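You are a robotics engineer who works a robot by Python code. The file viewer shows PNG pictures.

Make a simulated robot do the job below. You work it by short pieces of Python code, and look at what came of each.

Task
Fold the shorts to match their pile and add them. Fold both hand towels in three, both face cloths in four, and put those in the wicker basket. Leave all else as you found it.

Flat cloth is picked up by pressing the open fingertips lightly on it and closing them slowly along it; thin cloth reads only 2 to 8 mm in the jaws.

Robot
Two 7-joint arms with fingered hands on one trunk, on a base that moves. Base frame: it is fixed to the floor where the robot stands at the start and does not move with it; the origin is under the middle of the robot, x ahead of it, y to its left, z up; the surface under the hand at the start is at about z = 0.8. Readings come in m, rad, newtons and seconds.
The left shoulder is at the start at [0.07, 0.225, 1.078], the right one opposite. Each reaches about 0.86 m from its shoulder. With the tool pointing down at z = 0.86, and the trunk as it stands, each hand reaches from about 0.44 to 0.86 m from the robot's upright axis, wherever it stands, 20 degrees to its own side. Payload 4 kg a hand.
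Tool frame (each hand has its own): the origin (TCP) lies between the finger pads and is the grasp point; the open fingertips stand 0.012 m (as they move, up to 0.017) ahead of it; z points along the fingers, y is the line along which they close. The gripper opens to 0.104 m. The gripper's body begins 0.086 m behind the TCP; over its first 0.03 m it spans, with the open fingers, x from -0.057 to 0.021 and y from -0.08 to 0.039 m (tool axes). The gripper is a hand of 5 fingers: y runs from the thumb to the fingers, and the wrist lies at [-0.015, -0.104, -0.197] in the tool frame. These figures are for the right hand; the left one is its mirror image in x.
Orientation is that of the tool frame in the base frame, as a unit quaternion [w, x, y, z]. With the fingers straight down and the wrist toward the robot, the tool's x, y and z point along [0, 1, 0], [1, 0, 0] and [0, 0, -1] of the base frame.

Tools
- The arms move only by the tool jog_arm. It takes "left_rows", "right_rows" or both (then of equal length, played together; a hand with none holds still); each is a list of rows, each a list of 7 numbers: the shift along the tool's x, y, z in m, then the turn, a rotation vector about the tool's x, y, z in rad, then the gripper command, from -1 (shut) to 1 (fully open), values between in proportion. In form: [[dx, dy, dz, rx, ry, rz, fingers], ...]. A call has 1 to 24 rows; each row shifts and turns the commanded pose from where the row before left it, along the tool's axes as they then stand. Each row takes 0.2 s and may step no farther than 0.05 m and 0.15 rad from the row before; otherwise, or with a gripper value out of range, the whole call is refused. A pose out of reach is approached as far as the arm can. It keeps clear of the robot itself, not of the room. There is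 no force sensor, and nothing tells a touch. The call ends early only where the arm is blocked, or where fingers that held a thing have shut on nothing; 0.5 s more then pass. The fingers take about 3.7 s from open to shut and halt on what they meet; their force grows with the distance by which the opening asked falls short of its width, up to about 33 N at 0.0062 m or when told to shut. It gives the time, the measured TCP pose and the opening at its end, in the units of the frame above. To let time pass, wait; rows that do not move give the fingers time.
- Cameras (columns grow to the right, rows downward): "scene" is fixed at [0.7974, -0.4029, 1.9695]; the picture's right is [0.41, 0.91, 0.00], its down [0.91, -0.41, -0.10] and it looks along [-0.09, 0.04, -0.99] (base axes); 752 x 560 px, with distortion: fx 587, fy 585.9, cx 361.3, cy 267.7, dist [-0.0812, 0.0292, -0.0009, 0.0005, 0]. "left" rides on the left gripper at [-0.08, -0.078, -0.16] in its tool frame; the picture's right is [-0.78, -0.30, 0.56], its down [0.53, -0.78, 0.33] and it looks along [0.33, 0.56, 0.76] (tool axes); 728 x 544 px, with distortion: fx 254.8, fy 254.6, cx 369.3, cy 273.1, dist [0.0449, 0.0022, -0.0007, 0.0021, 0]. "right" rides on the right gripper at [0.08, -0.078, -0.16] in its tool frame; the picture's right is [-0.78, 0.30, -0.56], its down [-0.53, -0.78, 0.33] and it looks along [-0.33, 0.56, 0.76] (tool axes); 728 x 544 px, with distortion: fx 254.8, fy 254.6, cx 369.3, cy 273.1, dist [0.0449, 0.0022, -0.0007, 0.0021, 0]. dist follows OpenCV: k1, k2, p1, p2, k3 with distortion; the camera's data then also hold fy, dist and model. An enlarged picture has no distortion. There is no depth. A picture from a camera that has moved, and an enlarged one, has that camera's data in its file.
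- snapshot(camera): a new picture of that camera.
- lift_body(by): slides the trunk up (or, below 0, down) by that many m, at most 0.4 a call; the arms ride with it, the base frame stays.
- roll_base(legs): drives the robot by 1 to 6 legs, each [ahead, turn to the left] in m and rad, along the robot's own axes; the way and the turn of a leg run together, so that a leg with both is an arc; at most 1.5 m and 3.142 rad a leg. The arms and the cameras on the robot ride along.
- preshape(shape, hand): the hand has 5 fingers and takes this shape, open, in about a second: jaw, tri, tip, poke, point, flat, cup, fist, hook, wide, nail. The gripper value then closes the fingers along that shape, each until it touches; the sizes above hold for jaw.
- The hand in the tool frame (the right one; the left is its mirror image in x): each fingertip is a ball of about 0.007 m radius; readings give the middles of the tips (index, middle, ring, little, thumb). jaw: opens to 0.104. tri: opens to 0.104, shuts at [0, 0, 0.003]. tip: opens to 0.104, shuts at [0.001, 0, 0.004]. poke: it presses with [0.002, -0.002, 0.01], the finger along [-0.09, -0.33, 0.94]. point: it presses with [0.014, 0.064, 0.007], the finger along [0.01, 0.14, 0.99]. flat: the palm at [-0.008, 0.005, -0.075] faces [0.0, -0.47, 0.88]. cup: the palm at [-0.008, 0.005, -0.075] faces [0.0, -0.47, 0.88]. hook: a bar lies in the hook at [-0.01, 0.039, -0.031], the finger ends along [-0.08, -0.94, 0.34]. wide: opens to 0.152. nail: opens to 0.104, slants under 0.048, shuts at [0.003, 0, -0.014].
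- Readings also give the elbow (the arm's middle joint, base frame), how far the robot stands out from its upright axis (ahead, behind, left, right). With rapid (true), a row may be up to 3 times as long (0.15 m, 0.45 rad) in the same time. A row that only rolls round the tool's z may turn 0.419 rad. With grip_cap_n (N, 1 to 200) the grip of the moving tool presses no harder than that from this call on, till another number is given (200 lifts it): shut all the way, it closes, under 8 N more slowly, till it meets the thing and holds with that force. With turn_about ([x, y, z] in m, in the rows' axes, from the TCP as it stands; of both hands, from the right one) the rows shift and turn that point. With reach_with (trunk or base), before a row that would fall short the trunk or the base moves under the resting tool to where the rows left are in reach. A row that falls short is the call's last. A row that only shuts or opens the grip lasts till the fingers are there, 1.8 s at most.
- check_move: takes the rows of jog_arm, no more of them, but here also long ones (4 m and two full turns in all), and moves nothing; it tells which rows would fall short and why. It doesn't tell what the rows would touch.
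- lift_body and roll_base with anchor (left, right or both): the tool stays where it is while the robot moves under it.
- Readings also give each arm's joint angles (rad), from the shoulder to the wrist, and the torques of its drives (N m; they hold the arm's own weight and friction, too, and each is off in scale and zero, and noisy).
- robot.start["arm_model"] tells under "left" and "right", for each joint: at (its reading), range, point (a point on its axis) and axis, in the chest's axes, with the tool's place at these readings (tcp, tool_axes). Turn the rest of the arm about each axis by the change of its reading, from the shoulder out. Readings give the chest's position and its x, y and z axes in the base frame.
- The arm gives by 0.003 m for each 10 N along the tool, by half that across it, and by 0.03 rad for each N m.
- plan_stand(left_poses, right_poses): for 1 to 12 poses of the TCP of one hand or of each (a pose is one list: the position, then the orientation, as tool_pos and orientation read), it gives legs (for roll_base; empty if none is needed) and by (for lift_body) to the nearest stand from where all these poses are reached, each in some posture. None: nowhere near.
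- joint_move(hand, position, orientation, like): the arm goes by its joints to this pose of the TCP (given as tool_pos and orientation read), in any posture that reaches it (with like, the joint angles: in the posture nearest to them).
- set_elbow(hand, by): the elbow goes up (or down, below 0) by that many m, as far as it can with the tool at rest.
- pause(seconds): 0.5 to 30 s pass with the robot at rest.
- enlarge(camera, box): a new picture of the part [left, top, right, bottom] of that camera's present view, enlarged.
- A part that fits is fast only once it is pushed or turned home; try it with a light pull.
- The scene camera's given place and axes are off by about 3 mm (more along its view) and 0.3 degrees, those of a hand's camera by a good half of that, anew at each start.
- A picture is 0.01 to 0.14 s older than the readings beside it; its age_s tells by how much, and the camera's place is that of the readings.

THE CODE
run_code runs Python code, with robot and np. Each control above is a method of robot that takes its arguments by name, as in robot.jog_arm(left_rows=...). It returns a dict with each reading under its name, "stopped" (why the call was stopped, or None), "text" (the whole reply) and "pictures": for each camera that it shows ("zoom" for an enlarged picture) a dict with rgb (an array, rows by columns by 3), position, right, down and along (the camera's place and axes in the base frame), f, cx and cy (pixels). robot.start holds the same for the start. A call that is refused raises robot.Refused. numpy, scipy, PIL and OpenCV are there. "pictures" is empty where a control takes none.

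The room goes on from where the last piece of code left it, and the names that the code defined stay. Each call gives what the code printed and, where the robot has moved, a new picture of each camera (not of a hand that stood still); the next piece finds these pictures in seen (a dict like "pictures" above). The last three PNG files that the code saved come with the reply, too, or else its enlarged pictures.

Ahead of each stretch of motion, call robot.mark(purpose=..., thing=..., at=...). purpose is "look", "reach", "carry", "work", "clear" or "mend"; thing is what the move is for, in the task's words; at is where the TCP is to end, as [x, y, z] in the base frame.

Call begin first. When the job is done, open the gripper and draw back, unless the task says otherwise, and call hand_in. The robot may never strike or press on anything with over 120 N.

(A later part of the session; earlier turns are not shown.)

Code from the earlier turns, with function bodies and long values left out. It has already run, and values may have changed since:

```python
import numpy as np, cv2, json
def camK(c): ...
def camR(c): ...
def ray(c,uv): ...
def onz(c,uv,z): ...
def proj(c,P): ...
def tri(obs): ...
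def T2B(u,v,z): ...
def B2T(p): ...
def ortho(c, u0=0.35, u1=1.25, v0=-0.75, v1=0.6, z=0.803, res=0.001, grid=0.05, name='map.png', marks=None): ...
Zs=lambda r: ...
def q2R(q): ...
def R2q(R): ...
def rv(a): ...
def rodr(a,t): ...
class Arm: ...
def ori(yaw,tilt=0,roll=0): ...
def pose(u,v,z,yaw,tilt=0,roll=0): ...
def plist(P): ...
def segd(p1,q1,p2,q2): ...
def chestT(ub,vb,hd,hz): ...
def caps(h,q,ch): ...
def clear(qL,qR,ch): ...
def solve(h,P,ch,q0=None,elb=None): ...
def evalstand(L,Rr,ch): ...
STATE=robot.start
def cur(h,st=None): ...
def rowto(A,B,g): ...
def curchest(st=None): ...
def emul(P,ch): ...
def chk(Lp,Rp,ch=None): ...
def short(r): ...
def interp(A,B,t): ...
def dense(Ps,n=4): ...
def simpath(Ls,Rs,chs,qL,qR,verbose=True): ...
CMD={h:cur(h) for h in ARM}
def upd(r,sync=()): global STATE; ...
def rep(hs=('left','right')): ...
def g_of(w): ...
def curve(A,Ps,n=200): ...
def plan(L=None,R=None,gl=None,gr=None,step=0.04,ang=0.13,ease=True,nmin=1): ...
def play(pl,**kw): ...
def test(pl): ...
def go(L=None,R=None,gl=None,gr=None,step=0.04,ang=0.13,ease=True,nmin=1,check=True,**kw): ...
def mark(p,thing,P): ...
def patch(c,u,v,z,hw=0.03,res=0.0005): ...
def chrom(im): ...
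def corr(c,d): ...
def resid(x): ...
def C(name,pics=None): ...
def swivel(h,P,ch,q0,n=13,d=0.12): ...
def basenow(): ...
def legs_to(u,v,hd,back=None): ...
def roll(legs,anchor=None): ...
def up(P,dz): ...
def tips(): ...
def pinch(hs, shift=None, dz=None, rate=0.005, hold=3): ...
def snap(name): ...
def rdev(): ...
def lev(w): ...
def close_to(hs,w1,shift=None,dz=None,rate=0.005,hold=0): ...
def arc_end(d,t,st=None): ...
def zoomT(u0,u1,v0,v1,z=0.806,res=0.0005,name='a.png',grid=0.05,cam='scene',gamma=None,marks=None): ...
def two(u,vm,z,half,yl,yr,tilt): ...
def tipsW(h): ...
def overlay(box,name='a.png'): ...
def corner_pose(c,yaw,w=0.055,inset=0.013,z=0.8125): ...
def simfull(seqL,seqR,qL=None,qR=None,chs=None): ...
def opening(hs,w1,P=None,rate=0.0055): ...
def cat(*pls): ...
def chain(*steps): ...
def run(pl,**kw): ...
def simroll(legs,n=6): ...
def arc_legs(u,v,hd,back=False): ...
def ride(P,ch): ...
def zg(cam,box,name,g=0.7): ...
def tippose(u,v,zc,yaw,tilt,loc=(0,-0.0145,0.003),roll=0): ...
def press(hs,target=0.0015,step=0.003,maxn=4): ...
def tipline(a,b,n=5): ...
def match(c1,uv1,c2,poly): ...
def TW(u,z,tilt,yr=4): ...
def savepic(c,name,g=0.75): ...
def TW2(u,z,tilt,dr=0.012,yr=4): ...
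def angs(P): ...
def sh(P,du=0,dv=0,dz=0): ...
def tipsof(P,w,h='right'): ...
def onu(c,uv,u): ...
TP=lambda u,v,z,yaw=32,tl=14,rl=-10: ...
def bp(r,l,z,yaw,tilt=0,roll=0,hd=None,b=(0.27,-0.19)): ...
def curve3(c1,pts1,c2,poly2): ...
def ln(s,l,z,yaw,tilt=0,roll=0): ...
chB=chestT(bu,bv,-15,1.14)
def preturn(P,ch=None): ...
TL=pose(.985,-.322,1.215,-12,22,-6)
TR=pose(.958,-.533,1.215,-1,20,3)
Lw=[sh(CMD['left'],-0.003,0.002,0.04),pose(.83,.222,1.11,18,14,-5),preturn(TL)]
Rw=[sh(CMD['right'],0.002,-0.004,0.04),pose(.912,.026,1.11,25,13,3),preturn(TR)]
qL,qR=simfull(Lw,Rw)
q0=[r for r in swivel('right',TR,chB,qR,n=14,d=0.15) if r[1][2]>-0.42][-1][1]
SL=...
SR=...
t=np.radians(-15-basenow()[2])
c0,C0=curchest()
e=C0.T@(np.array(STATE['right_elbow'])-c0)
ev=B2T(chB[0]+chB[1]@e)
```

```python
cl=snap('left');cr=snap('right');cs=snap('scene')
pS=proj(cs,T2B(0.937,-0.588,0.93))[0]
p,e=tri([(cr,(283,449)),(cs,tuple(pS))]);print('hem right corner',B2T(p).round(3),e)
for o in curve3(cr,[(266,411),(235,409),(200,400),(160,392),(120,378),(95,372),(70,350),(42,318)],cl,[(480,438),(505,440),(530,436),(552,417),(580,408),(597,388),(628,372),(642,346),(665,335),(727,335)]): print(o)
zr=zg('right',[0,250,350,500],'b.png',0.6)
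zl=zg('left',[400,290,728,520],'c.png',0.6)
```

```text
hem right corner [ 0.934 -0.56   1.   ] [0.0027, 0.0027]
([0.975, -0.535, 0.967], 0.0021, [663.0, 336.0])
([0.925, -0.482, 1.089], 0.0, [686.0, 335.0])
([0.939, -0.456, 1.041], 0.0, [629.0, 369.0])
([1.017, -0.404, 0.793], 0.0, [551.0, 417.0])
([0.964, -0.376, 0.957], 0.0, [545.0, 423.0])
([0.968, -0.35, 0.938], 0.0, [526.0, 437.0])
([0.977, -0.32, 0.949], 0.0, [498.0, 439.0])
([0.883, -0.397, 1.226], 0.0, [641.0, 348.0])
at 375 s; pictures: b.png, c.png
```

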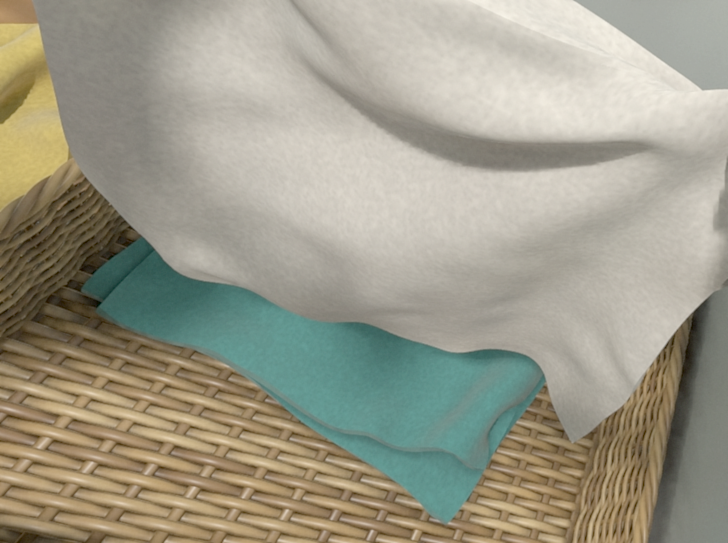

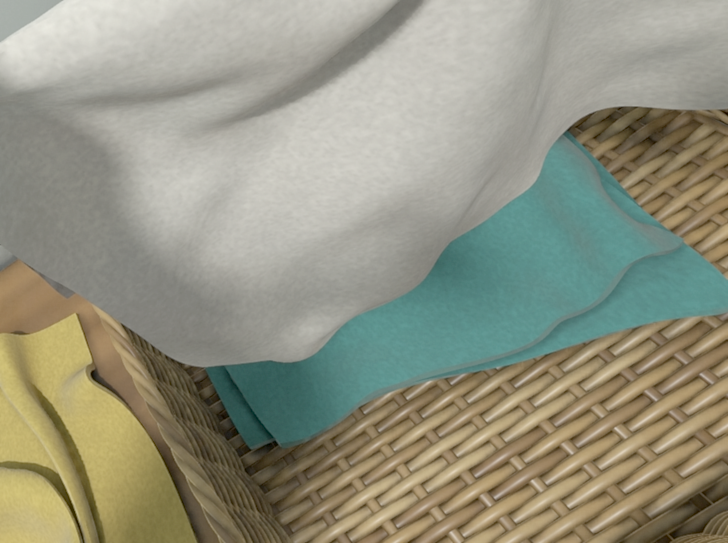

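```python
SL=[pose(.970,-.319,1.115,-12,12,-6),pose(.980,-.320,1.09,-12,12,-6),pose(1.055,-.332,1.018,-12,22,-6),pose(1.124,-.341,.957,-12,33,-6)]
SR=[pose(.943,-.529,1.076,-1,10,3),pose(.953,-.530,1.052,-1,10,3),pose(1.028,-.543,.995,-2,21,2),pose(1.096,-.553,.953,-5,36,1)]
simfull(SL,SR); print(test(plan(SL,SR)))
mark('work','white hand towel',SL[-1])
go(L=SL[:1],R=SR[:1],step=0.022)
rep()
zr=zg('right',[0,180,400,544],'b.png',0.6)
zl=zg('left',[360,250,728,544],'c.png',0.6)
zs=zoomT(0.82,1.2,-0.7,-0.2,z=0.83,res=0.0007,name='a.png',gamma=0.8)
```

```text
0 err 0.0 arm/wall/body [0.05 0.08 0.29] eL [ 0.72 -0.01  1.19] eR [ 0.58 -0.56  1.14] [ 1.7  0.2 -1.   1.2  0.7 -1.4  0.8] [ 1.5  0.2 -0.4  1.   0.6 -1.4  0.1]
1 err 0.0 arm/wall/body [0.05 0.07 0.29] eL [ 0.72 -0.01  1.14] eR [ 0.56 -0.57  1.06] [ 1.5  0.2 -1.   1.3  0.7 -1.5  0.9] [ 1.3  0.3 -0.4  1.2  0.6 -1.5  0.1]
2 err 0.0 arm/wall/body [0.06 0.07 0.29] eL [ 0.72 -0.01  1.13] eR [ 0.56 -0.57  1.05] [ 1.5  0.2 -1.   1.2  0.7 -1.4  0.9] [ 1.2  0.2 -0.4  1.2  0.6 -1.4  0.1]
3 err 0.0 arm/wall/body [0.05 0.08 0.28] eL [ 0.71 -0.02  1.09] eR [ 0.57 -0.55  1.03] [ 1.4  0.2 -1.1  1.   0.5 -1.   0.9] [ 1.2  0.2 -0.4  0.9  0.5 -1.   0. ]
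4 err 0.0 arm/wall/body [0.04 0.08 0.27] eL [ 0.7  -0.07  1.07] eR [ 0.59 -0.51  1.05] [ 1.3  0.  -1.2  0.6  0.2 -0.6  1. ] [ 1.3  0.  -0.4  0.4  0.6 -0.4 -0.1]
[]
left T [ 0.9695 -0.3186  1.1145] dev [-0.5  0.4 -0.5] 0.006 w 0.003 elb [ 0.72 -0.01  1.14] q [ 1.52  0.24 -1.    1.27  0.71 -1.46  0.88]
right T [ 0.9432 -0.5279  1.0761] dev [0.2 1.1 0.1] 0.006 w 0.0028 elb [ 0.56 -0.57  1.06] q [ 1.25  0.24 -0.42  1.19  0.58 -1.48  0.15]
base [ 0.267 -0.189] -14.0 chest 1.14 t 376.9
at 378 s; pictures: scene, right, left, b.png, c.png, a.png
```

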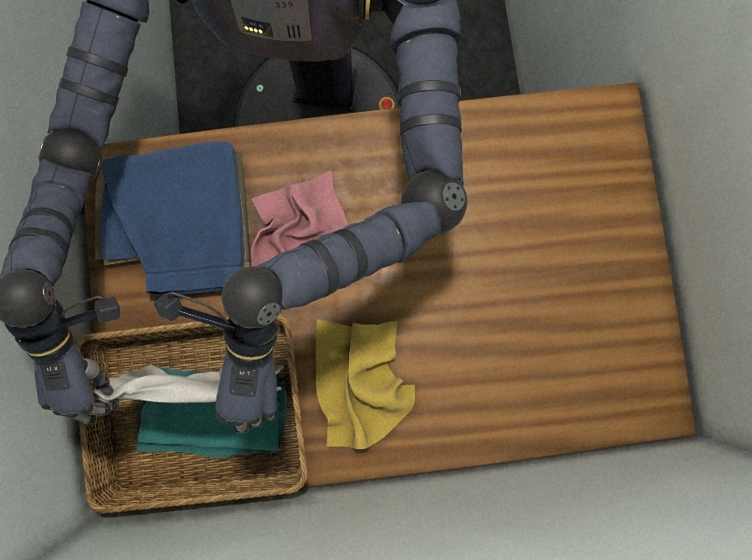

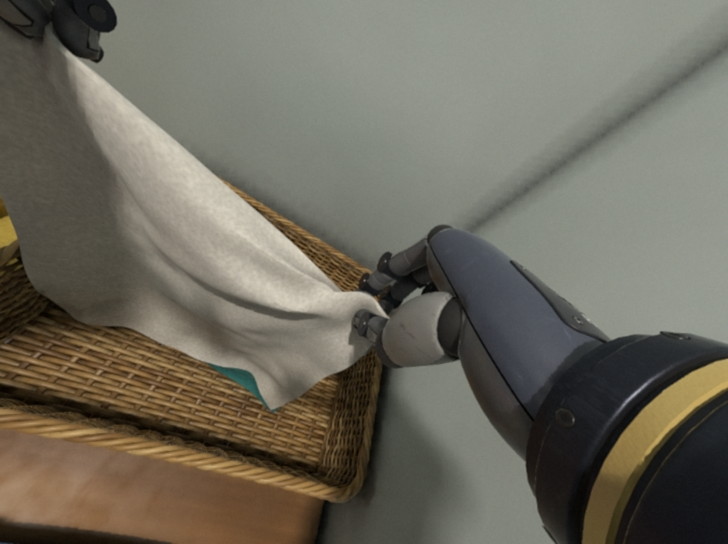

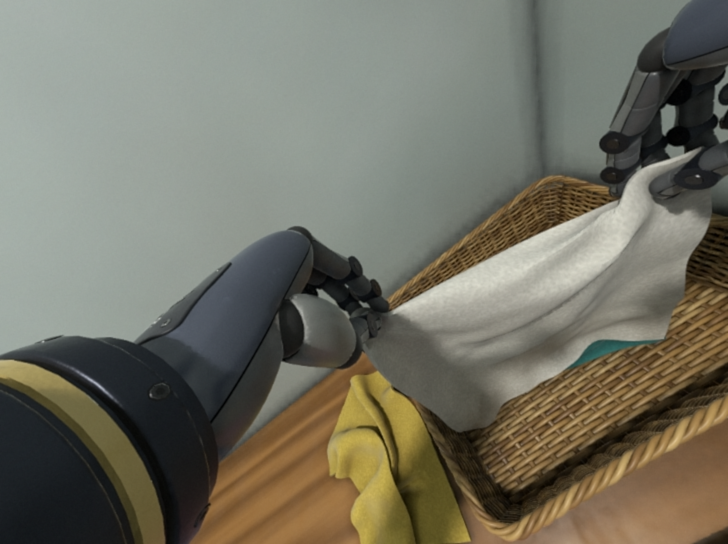

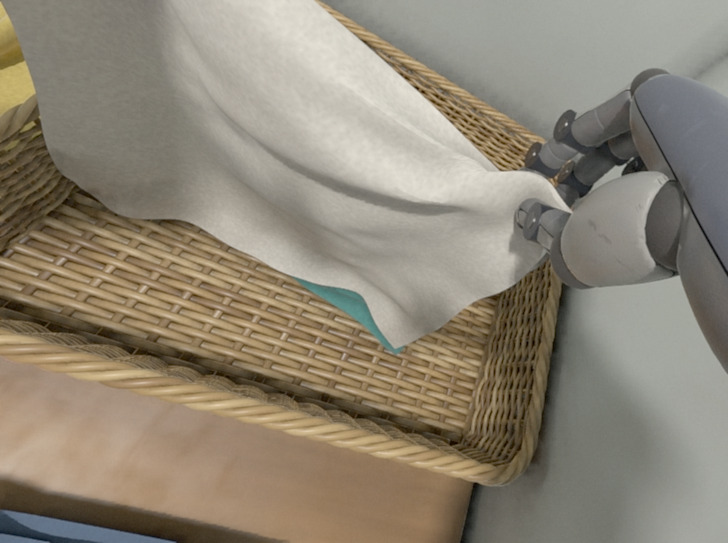

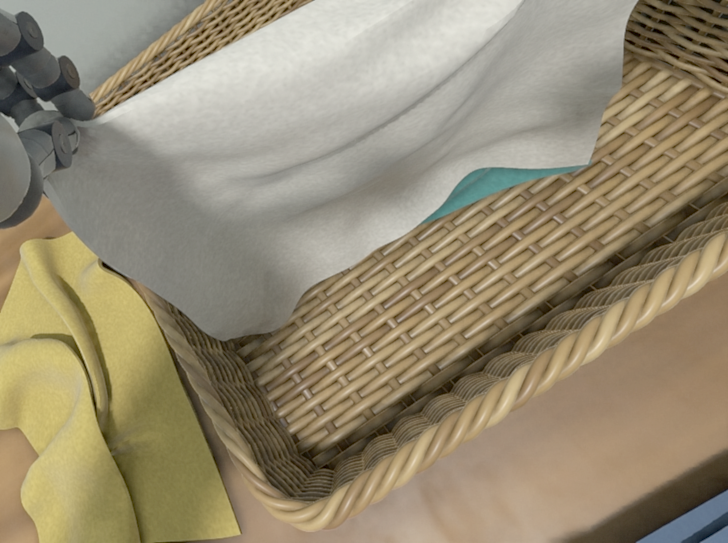

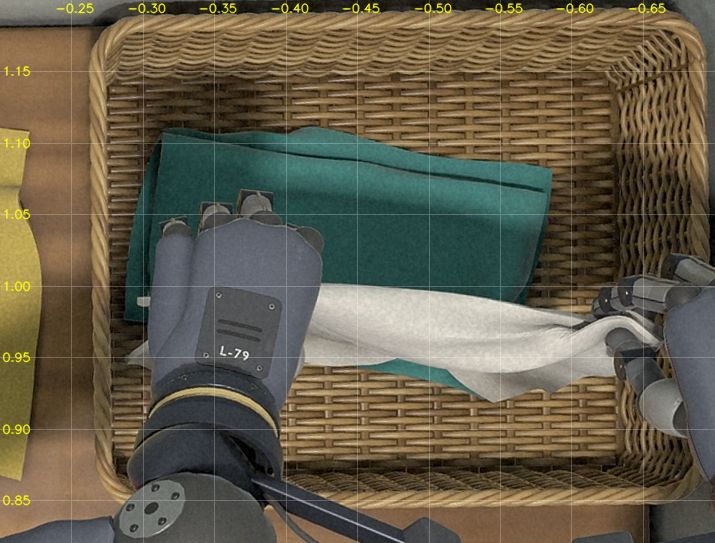

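```python
p,e=tri([(zr,(394,349)),(zl,(589,165))]);print('R',B2T(p).round(3),e)
cs=snap('scene');pS=proj(cs,T2B(0.948,-0.287,0.83))[0]
p,e=tri([(zr,(56,168)),(zl,(222,340))]);print('L',B2T(p).round(3),e)
p,e=tri([(cs,tuple(pS)),(zl,(222,340))]);print('L2',B2T(p).round(3),e)
p,e=tri([(zr,(120,214)),(zl,(280,328))]);print('L3',B2T(p).round(3),e)
p,e=tri([(zr,(358,293)),(zl,(475,170))]);print('R3',B2T(p).round(3),e)
```

```text
R [ 0.918 -0.547  0.828] [0.0022, 0.0022]
L [ 0.944 -0.282  0.857] [0.0011, 0.0011]
L2 [ 0.946 -0.283  0.859] [0.0008, 0.0008]
L3 [ 0.939 -0.319  0.827] [0.0006, 0.0006]
R3 [ 0.949 -0.497  0.833] [0.0006, 0.0006]
at 378 s; pictures: none, as the robot has not moved
```

```python
SL=[pose(.997,-.326,1.108,-12,14,-6),pose(1.062,-.334,1.034,-12,22,-6),pose(1.128,-.342,.961,-12,33,-6)]
SR=[pose(.966,-.535,1.069,-1,12,3),pose(1.031,-.545,1.003,-2,21,2),pose(1.093,-.553,.953,-5,36,1)]
go(L=SL,R=SR,step=0.017)
rep()
zs=zoomT(0.82,1.2,-0.7,-0.2,z=0.83,res=0.0007,name='a.png',gamma=0.8)
```

```text
left T [ 1.1281 -0.3415  0.9611] dev [0.1 0.5 0.1] 0.004 w 0.003 elb [ 0.7  -0.08  1.07] q [ 1.33  0.02 -1.1   0.55  0.24 -0.54  0.97]
right T [ 1.093  -0.5516  0.9534] dev [-0.   1.4  0.4] 0.002 w 0.0025 elb [ 0.58 -0.51  1.04] q [ 1.22  0.05 -0.42  0.47  0.49 -0.38 -0.07]
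base [ 0.267 -0.189] -14.0 chest 1.142 t 381.6
at 382 s; pictures: scene, right, left, a.png
```

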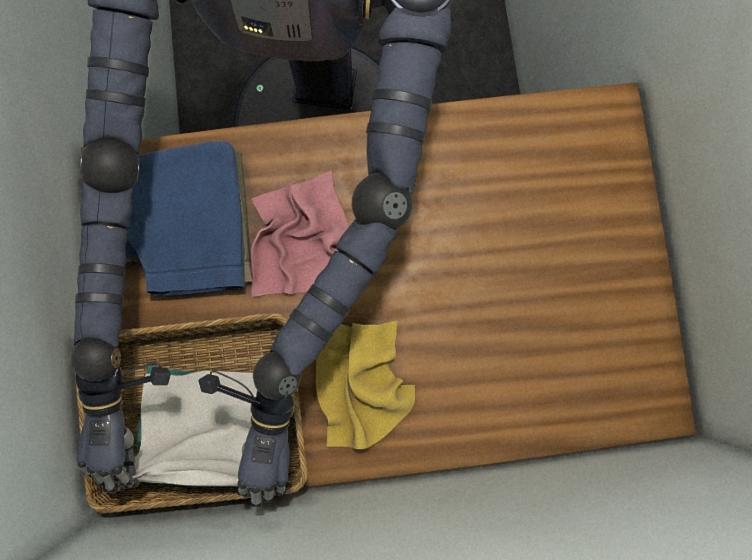

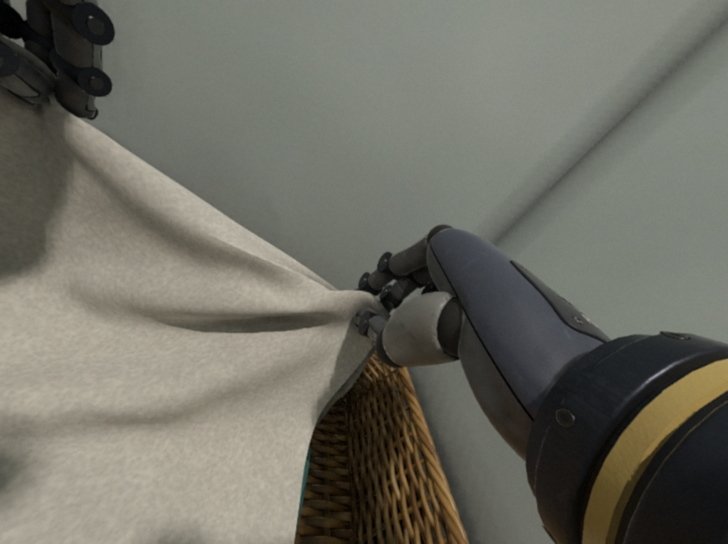

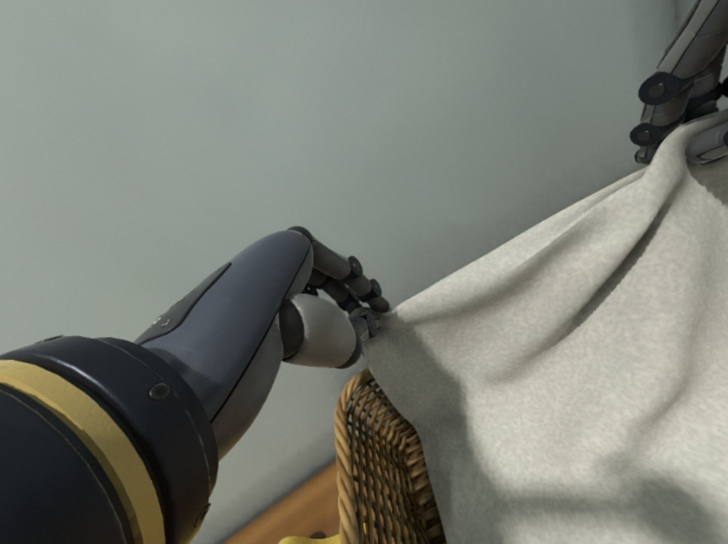

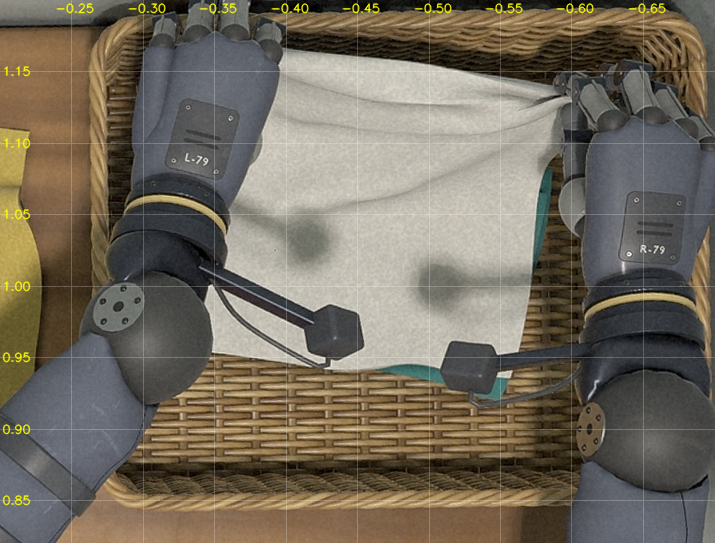

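```python
SL=[pose(1.098,-.338,.938,-12,30,-5),pose(1.05,-.332,.910,-12,27,-4),pose(1.0,-.326,.866,-12,24,-2)]
SR=[pose(1.07,-.550,.927,-4,32,1),pose(1.03,-.545,.897,-2,27,2),pose(.988,-.539,.865,0,22,4)]
simfull(SL,SR)
mark('work','white hand towel',SL[-1])
go(L=SL,R=SR,step=0.015)
rep()
zs=zoomT(0.82,1.2,-0.7,-0.2,z=0.838,res=0.0007,name='a.png',gamma=0.9)
```

```text
0 err 0.0 arm/wall/body [0.05 0.08 0.26] eL [ 0.7  -0.08  1.07] eR [ 0.58 -0.51  1.05] [ 1.3  0.  -1.1  0.5  0.2 -0.5  1. ] [ 1.2  0.1 -0.4  0.5  0.5 -0.4 -0.1]
1 err 0.0 arm/wall/body [0.04 0.08 0.26] eL [ 0.7  -0.05  1.05] eR [ 0.57 -0.52  1.01] [ 1.3  0.1 -1.1  0.8  0.2 -0.7  1. ] [ 1.1  0.1 -0.4  0.7  0.5 -0.5 -0. ]
2 err 0.0 arm/wall/body [0.05 0.09 0.25] eL [ 0.69 -0.02  1.02] eR [ 0.54 -0.54  0.98] [ 1.2  0.2 -1.1  1.1  0.2 -0.9  1.1] [ 1.   0.2 -0.4  0.9  0.5 -0.7 -0. ]
3 err 0.0 arm/wall/body [0.05 0.08 0.25] eL [0.68 0.   0.99] eR [ 0.51 -0.56  0.95] [ 1.1  0.2 -1.2  1.2  0.1 -1.   1.2] [ 0.9  0.2 -0.4  1.1  0.6 -0.8 -0. ]
left T [ 0.9993 -0.3258  0.8657] dev [-0.7  0.2 -0.3] 0.007 w 0.003 elb [0.68 0.01 0.99] q [ 1.08  0.26 -1.19  1.26  0.12 -1.02  1.18]
right T [ 0.988  -0.5382  0.8647] dev [ 0.   0.8 -0.3] 0.002 w 0.0025 elb [ 0.51 -0.56  0.95] q [ 0.87  0.24 -0.42  1.06  0.56 -0.79 -0.02]
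base [ 0.267 -0.189] -14.0 chest 1.14 t 385.4
at 385 s; pictures: scene, right, left, a.png
```

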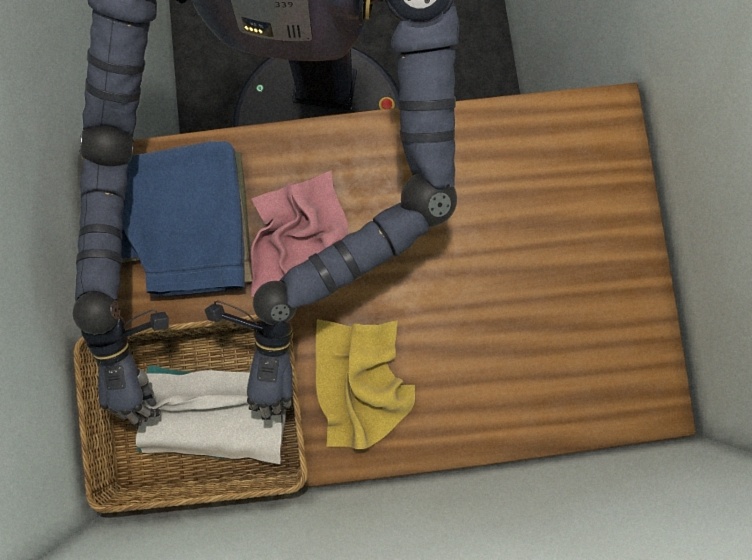

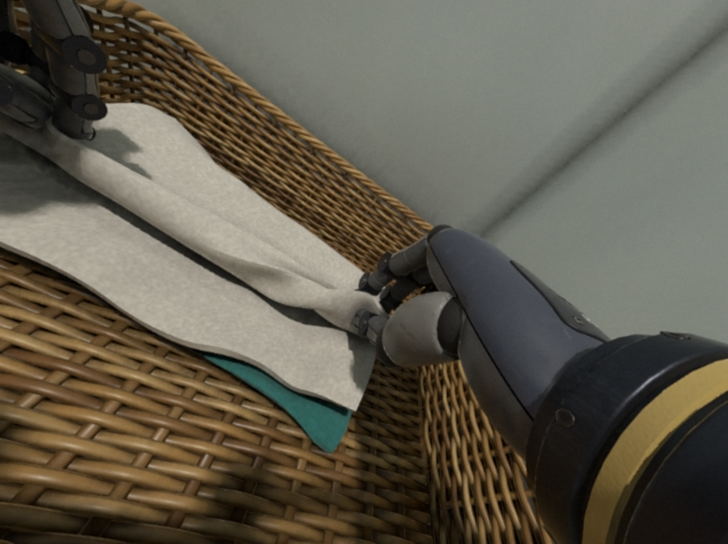

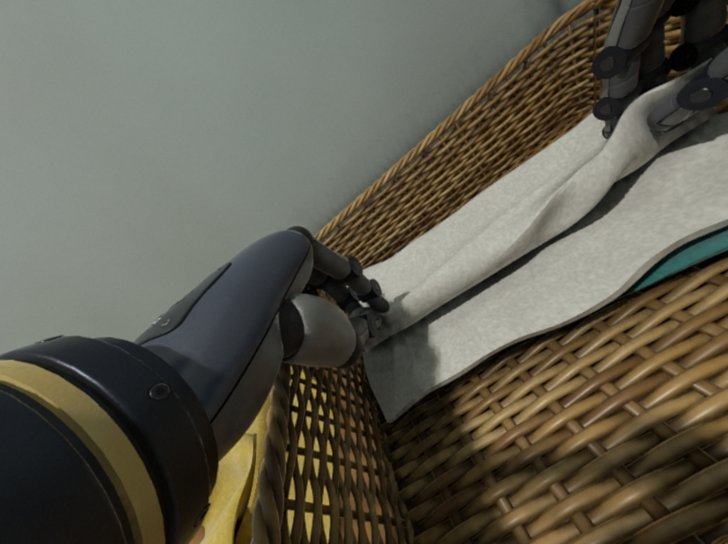

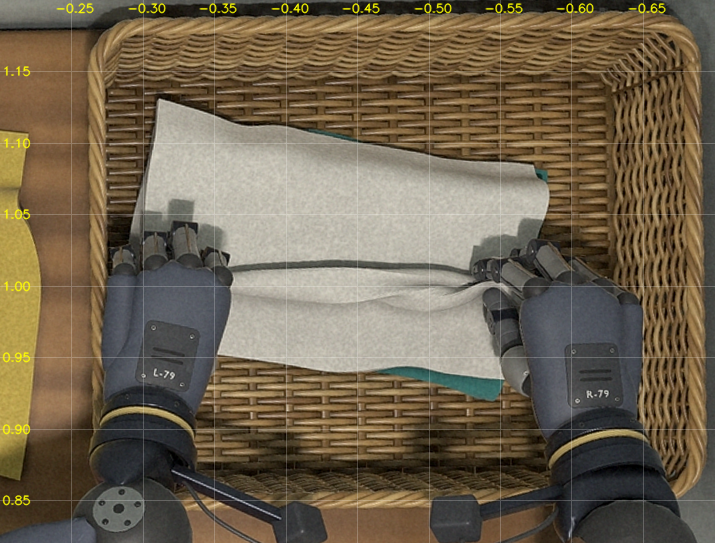

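```python
go(L=[pose(.981,-.324,.862,-12,21,-2)],R=[pose(.982,-.539,.862,0,21,4)],step=0.009)
hs=('left','right')
mark('clear','white hand towel',pose(.97,-.325,1.0,0))
p1={h:sh(CMD[h],-0.005) for h in hs}
p2={'left':pose(.944,-.322,.859,-12,11,-1),'right':pose(.940,-.534,.859,0,10,4)}
simfull([p2['left'],pose(.97,-.32,1.0,-12,12,-4)],[p2['right'],pose(.97,-.525,1.0,0,12,3)])
pl=chain(lambda:opening(hs,0.024,p1),lambda:opening(hs,0.05,p2),lambda:plan([sh(p2['left'],-0.003,0,0.045),pose(.97,-.32,1.0,-12,12,-4)],[sh(p2['right'],-0.003,0,0.045),pose(.97,-.525,1.0,0,12,3)],step=0.03))
run(pl)
rep()
zl=zg('left',[390,170,728,430],'c.png',0.8)
zr=zg('right',[20,180,390,480],'b.png',0.8)
zs=zoomT(0.86,1.17,-0.65,-0.25,z=0.838,res=0.00055,name='a.png',gamma=0.9)
```

```text
0 err 0.0 arm/wall/body [0.05 0.08 0.25] eL [0.68 0.01 0.99] eR [ 0.51 -0.56  0.94] [ 1.1  0.3 -1.2  1.3  0.2 -1.1  1.2] [ 0.9  0.2 -0.4  1.1  0.6 -0.8 -0. ]
1 err 0.0 arm/wall/body [0.04 0.07 0.25] eL [0.69 0.01 1.  ] eR [ 0.51 -0.57  0.95] [ 1.1  0.3 -1.2  1.4  0.3 -1.3  1.1] [ 0.9  0.3 -0.4  1.2  0.6 -1.1  0.1]
2 err 0.0 arm/wall/body [0.04 0.07 0.26] eL [0.71 0.   1.06] eR [ 0.56 -0.56  1.02] [ 1.3  0.3 -1.   1.3  0.5 -1.4  0.9] [ 1.1  0.2 -0.4  1.1  0.6 -1.3  0.1]
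left T [ 0.9698 -0.3197  0.9992] dev [-0.2  0.3 -0.8] 0.005 w 0.0483 elb [0.71 0.   1.07] q [ 1.31  0.27 -1.05  1.35  0.55 -1.37  0.94]
right T [ 0.9703 -0.5244  1.0005] dev [0.3 0.6 0.5] 0.005 w 0.049 elb [ 0.56 -0.56  1.02] q [ 1.14  0.23 -0.46  1.12  0.58 -1.27  0.1 ]
base [ 0.267 -0.189] -14.0 chest 1.139 t 390.7
at 391 s; pictures: scene, right, left, c.png, b.png, a.png
```

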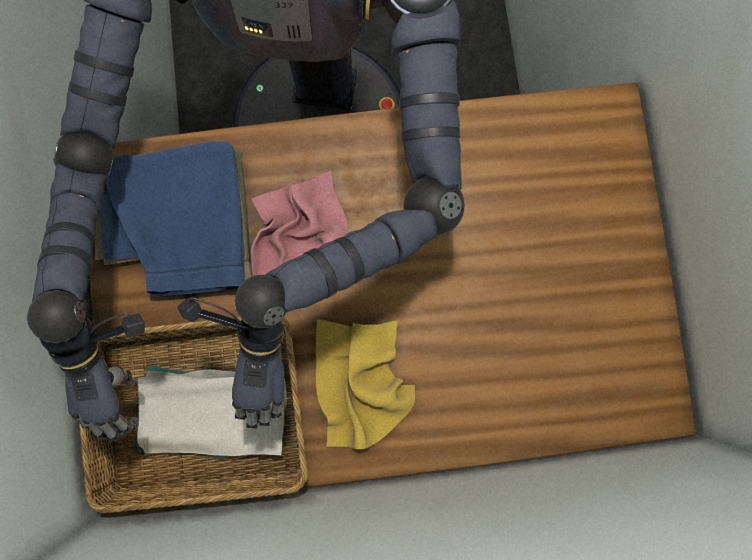

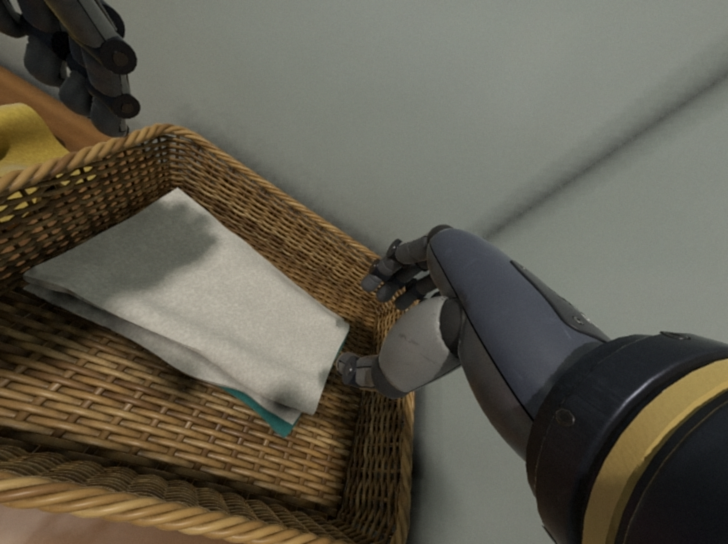

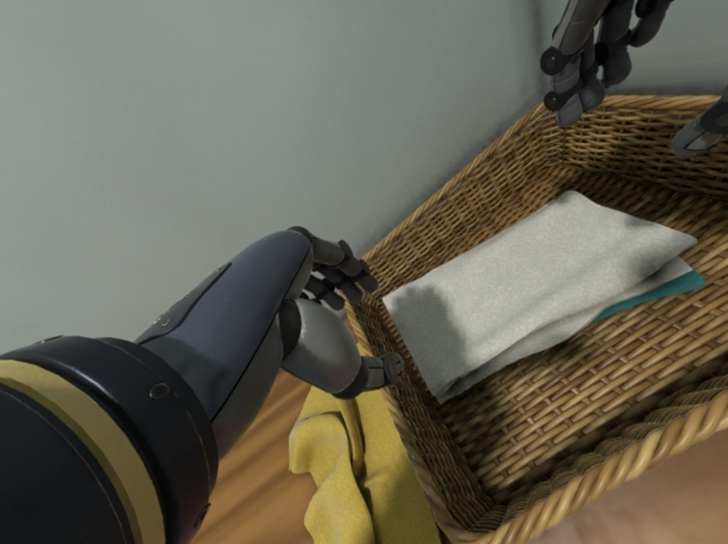

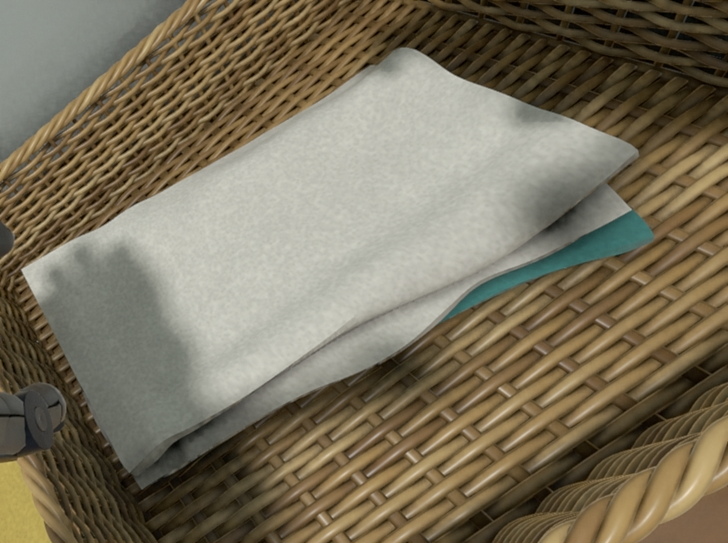

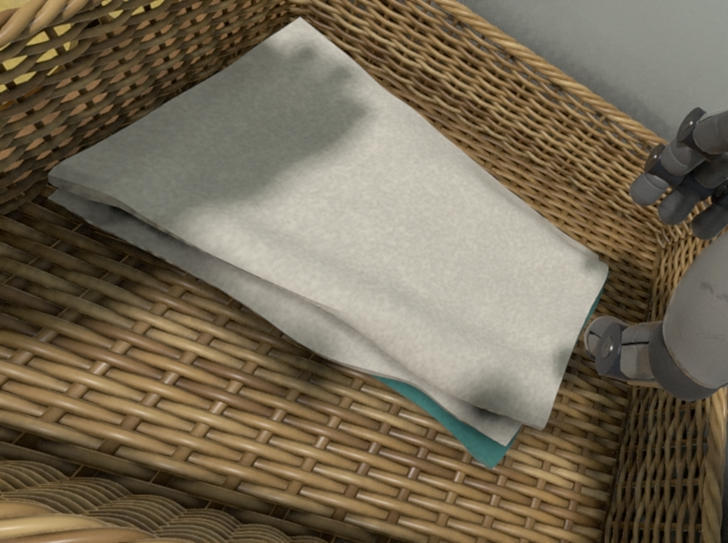

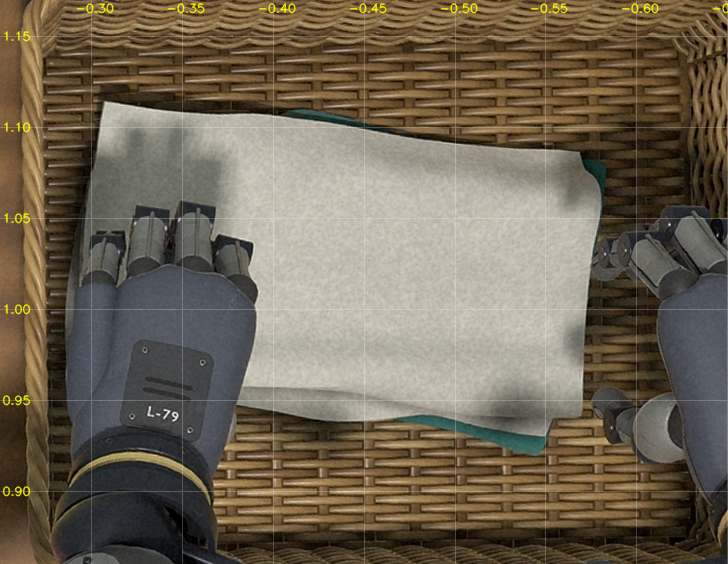

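```python
zs=zoomT(0.83,1.15,-0.29,0.0,z=0.804,res=0.0004,name='a.png',gamma=0.8,grid=0.02)
zs=zoomT(0.53,0.85,-0.38,-0.08,z=0.804,res=0.0004,name='b.png',gamma=0.8,grid=0.02)
```

```text
at 391 s; pictures: a.png, b.png
```

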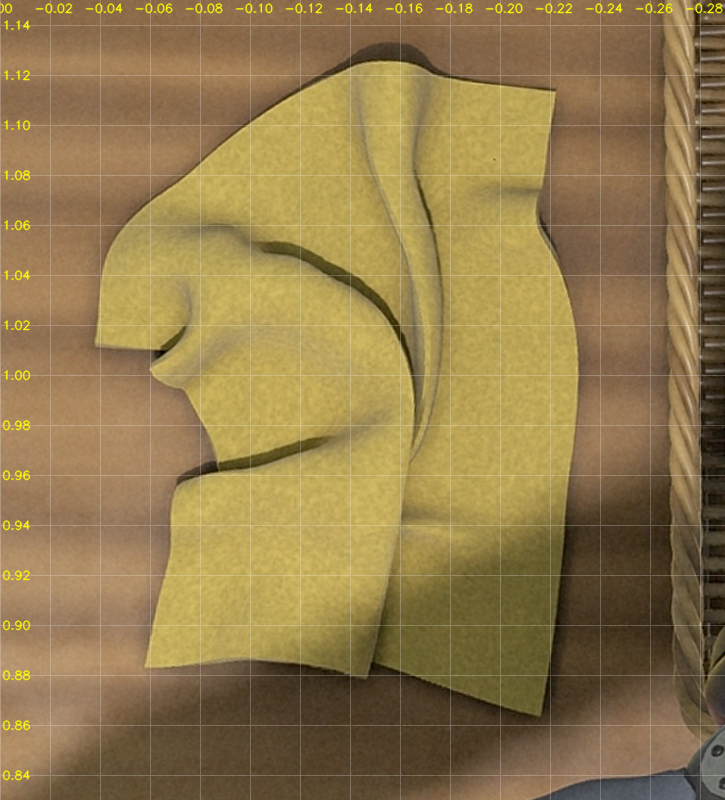

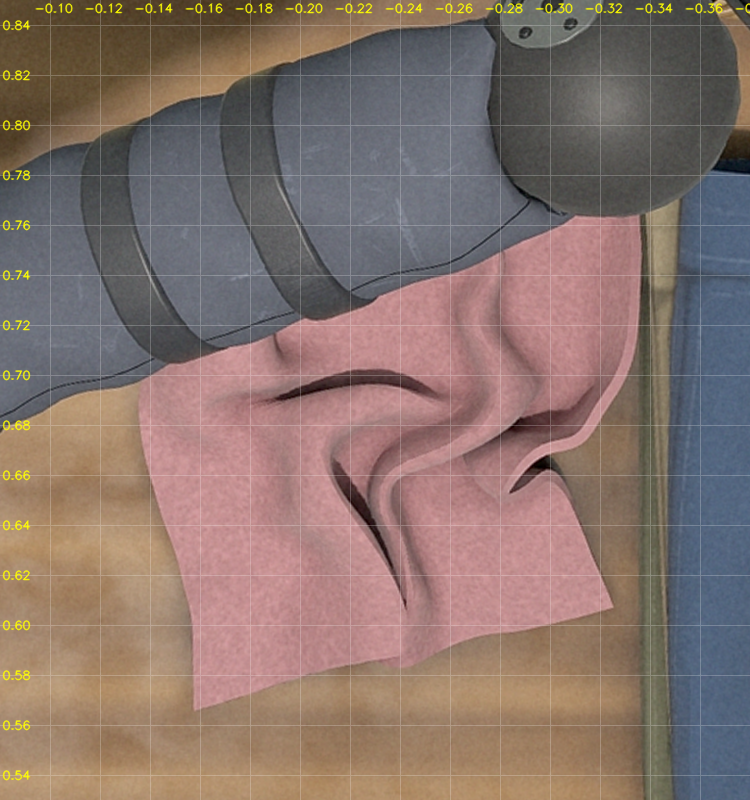

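```python
w=0.058
TA=lambda u,v,z,tl=14,yaw=-5: tippose(u,v,z,yaw,tl,loc=(0,-(w/2+0.008),0.003))
PA=TA(.897,-.080,.8088)
Lw=[pose(.95,-.17,.965,-8,13,-2),up(PA,0.035),PA]
PA2=TA(.862,.048,.8088)
simfull(Lw+[PA2],[CMD['right']]*3+[pose(.91,-.20,.96,8,6,0)])
mark('work','yellow face cloth',PA2)
go(L=Lw,gl=[g_of(w)]*3,step=[0.04,0.04,0.012])
print(press(('left',),target=0.0012,step=0.002,maxn=2))
go(L=[TA(.885,-.016,B2T(CMD['left'][0]+CMD['left'][1]@np.array([0,-(w/2+0.008),0.003]))[2]),TA(.862,.048,B2T(CMD['left'][0]+CMD['left'][1]@np.array([0,-(w/2+0.008),0.003]))[2])],R=[pose(.945,-.36,.995,4,10,1),pose(.91,-.20,.96,8,6,0)],gr=g_of(w),step=0.035)
rep()
zs=zoomT(0.78,1.15,-0.29,0.15,z=0.804,res=0.0006,name='a.png',gamma=0.8)
```

```text
0 err 0.0 arm/wall/body [0.04 0.08 0.28] eL [0.71 0.   1.07] eR [ 0.55 -0.56  1.02] [ 1.3  0.3 -1.1  1.3  0.5 -1.4  0.9] [ 1.1  0.2 -0.5  1.1  0.6 -1.3  0.1]
1 err 0.0 arm/wall/body [0.07 0.08 0.28] eL [0.68 0.14 1.04] eR [ 0.55 -0.56  1.02] [ 1.1  0.7 -1.   1.7  0.6 -1.4  1. ] [ 1.1  0.2 -0.5  1.1  0.6 -1.3  0.1]
2 err 0.0 arm/wall/body [0.21 0.08 0.28] eL [0.62 0.21 1.01] eR [ 0.55 -0.56  1.02] [ 0.9  0.9 -1.   1.8  0.4 -1.2  1.1] [ 1.1  0.2 -0.5  1.1  0.6 -1.3  0.1]
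3 err 0.0 arm/wall/body [0.29 0.08 0.28] eL [0.61 0.2  0.99] eR [ 0.55 -0.56  1.02] [ 0.8  0.9 -1.1  1.8  0.3 -1.1  1.1] [ 1.1  0.2 -0.5  1.1  0.6 -1.3  0.1]
4 err 0.0 arm/wall/body [0.14 0.1  0.21] eL [0.54 0.29 1.06] eR [ 0.58 -0.41  1.  ] [ 0.7  1.3 -1.   1.9  0.4 -0.8  1.2] [ 1.1 -0.2 -0.8  1.2  0.3 -1.5  0.5]
{'left': np.float64(0.0021)}
left T [0.8968 0.0439 0.8229] dev [-0.3 -1.1  2.2] 0.004 w 0.0582 elb [0.54 0.29 1.06] q [ 0.67  1.27 -1.01  1.93  0.4  -0.84  1.19]
right T [ 0.9096 -0.1995  0.9605] dev [-0.4  0.5  0.5] 0.005 w 0.0568 elb [ 0.6  -0.46  1.06] q [ 1.28 -0.09 -1.12  1.23  0.59 -1.35  0.76]
base [ 0.267 -0.189] -14.0 chest 1.14 t 396.1
at 396 s; pictures: scene, right, left, a.png
```

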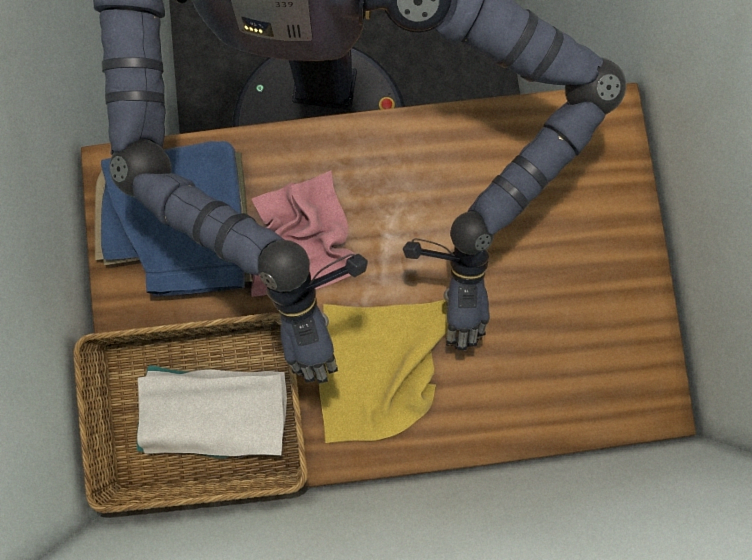

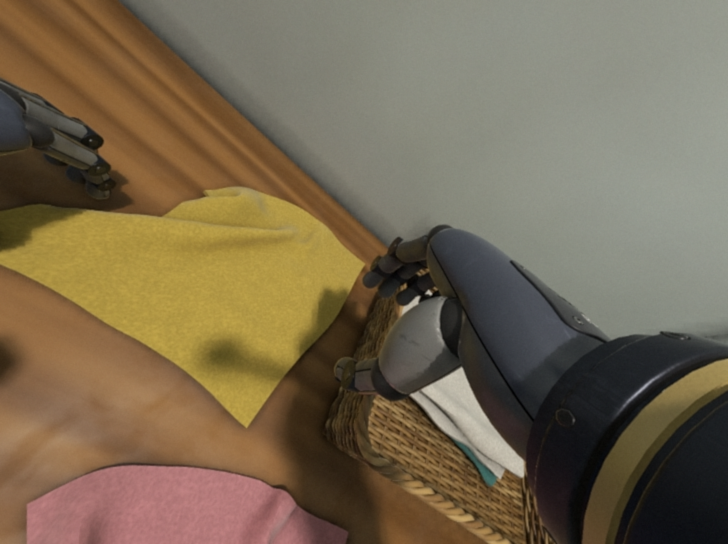

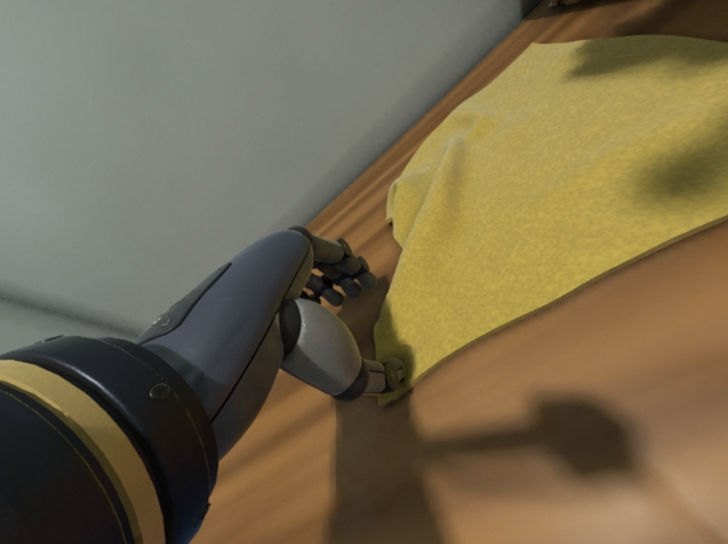

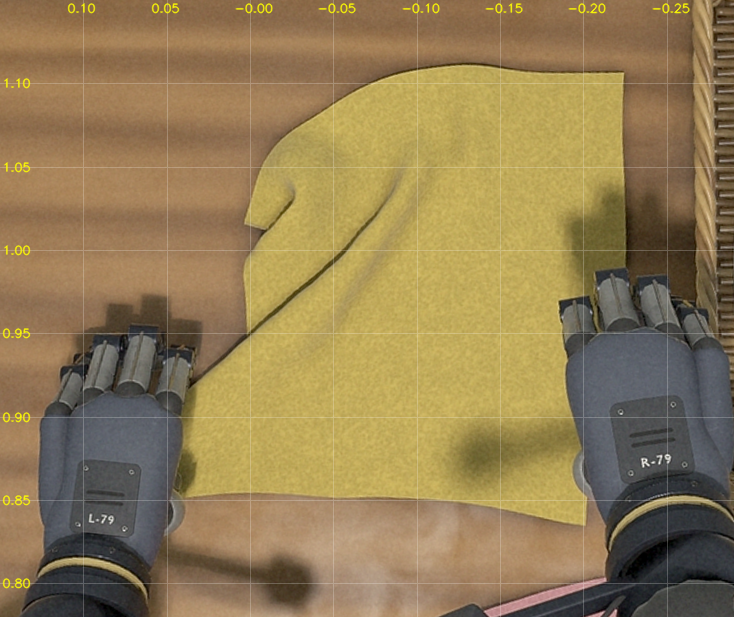

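```python
TI=lambda u,v,z,tl=-7,yaw=0,rl=11: tippose(u,v,z,yaw,tl,loc=(-0.006,w/2+0.007,0.004),roll=rl)
PD=TI(1.029,-.009,.8092); PD2=TI(1.116,.042,.8092)
print(tipsof(PD,w,'left'),tipsof(PD2,w,'left'))
Lw=[sh(CMD['left'],0.005,0,0.025),up(PD,0.03),PD]
simfull(Lw+[PD2],[CMD['right']]*4)
mark('work','yellow face cloth',PD2)
go(L=Lw,step=[0.025,0.035,0.011])
print(press(('left',),target=0.0012,step=0.002,maxn=2))
zl=zg('left',[290,200,490,400],'c.png',0.8)
```

```text
{'thumb': [0.957, -0.003, 0.82], 'index': [1.029, -0.009, 0.809], 'mid': [1.029, 0.008, 0.812], 'ring': [1.031, 0.024, 0.819], 'cam': [0.934, -0.113, 0.969], 'wrist': [0.915, -0.027, 1.026]} {'thumb': [1.044, 0.048, 0.82], 'index': [1.116, 0.042, 0.809], 'mid': [1.116, 0.059, 0.812], 'ring': [1.118, 0.075, 0.819], 'cam': [1.021, -0.062, 0.969], 'wrist': [1.002, 0.024, 1.026]}
0 err 0.0 arm/wall/body [0.14 0.16 0.25] eL [0.54 0.29 1.06] eR [ 0.6  -0.46  1.05] [ 0.7  1.3 -1.   1.9  0.4 -0.8  1.2] [ 1.3 -0.1 -1.1  1.2  0.6 -1.4  0.8]
1 err 0.0 arm/wall/body [0.12 0.16 0.25] eL [0.54 0.29 1.06] eR [ 0.6  -0.46  1.05] [ 0.7  1.3 -1.   1.9  0.5 -0.9  1.1] [ 1.3 -0.1 -1.1  1.2  0.6 -1.4  0.8]
2 err 0.0 arm/wall/body [0.04 0.18 0.25] eL [0.67 0.16 1.04] eR [ 0.6  -0.46  1.05] [ 1.1  0.7 -1.1  1.3  0.7 -1.4  0.7] [ 1.3 -0.1 -1.1  1.2  0.6 -1.4  0.8]
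3 err 0.0 arm/wall/body [0.04 0.18 0.25] eL [0.66 0.16 1.03] eR [ 0.6  -0.46  1.05] [ 1.1  0.7 -1.1  1.3  0.7 -1.3  0.7] [ 1.3 -0.1 -1.1  1.2  0.6 -1.4  0.8]
4 err 0.0 arm/wall/body [0.06 0.18 0.25] eL [0.7  0.09 1.05] eR [ 0.6  -0.46  1.05] [ 1.2  0.5 -1.1  0.6  0.8 -1.1  0.3] [ 1.3 -0.1 -1.1  1.2  0.6 -1.4  0.8]
{'left': np.float64(0.0012)}
at 398 s; pictures: scene, left, c.png
```

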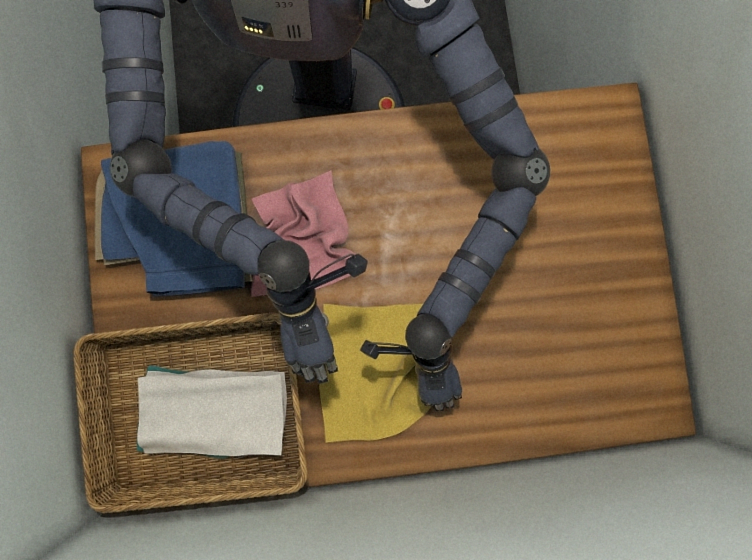

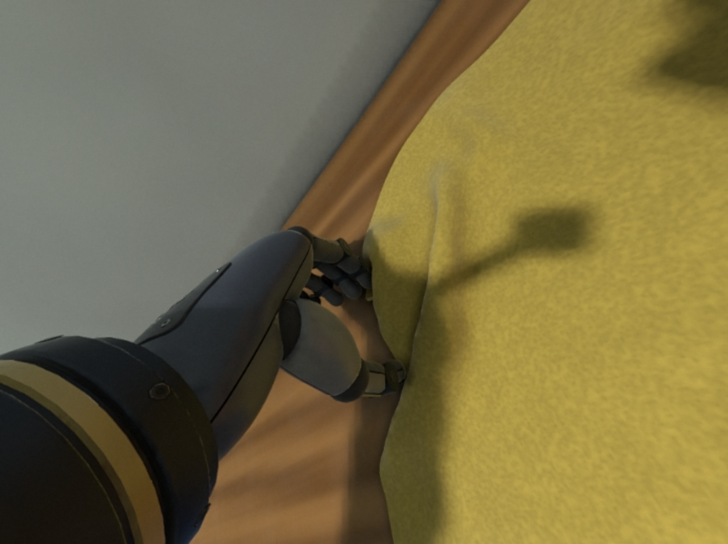

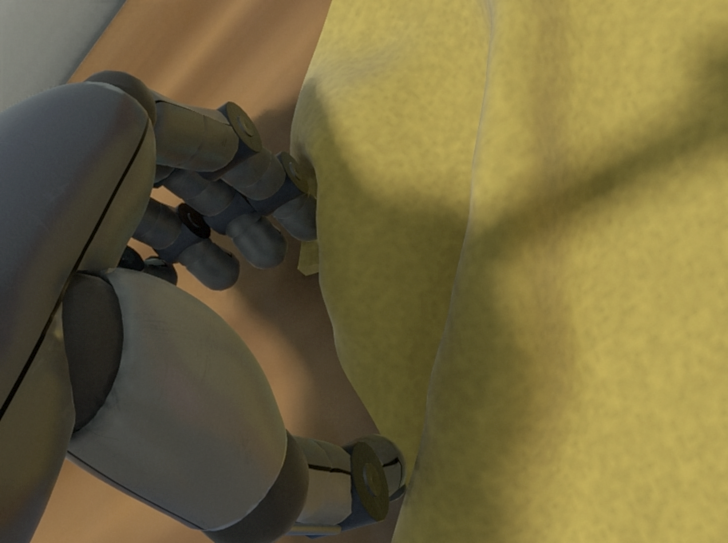

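```python
zi=B2T(CMD['left'][0]+CMD['left'][1]@np.array([-0.006,w/2+0.007,0.004]))[2]-0.0005
go(L=[TI(1.07,.022,zi),TI(1.116,.042,zi)],step=0.016)
rep(('left',))
go(L=[up(CMD['left'],0.022),pose(1.01,.05,.875,-5,2,0)],gl=[g_of(w),g_of(0.066)],step=0.025)
zs=zoomT(0.78,1.16,-0.29,0.15,z=0.804,res=0.0006,name='a.png',gamma=0.8)
cl=snap('left'); ortho(cl,0.8,1.16,-0.15,0.15,z=0.804,res=0.0006,name='b.png',grid=0.05)
```

```text
left T [1.0803 0.0469 0.8196] dev [-0.6 -0.3  1.5] 0.006 w 0.0591 elb [0.7  0.09 1.05] q [ 1.23  0.52 -1.04  0.61  0.8  -1.06  0.28]
base [ 0.267 -0.189] -14.0 chest 1.139 t 400.4
at 402 s; pictures: scene, left, a.png, b.png
```

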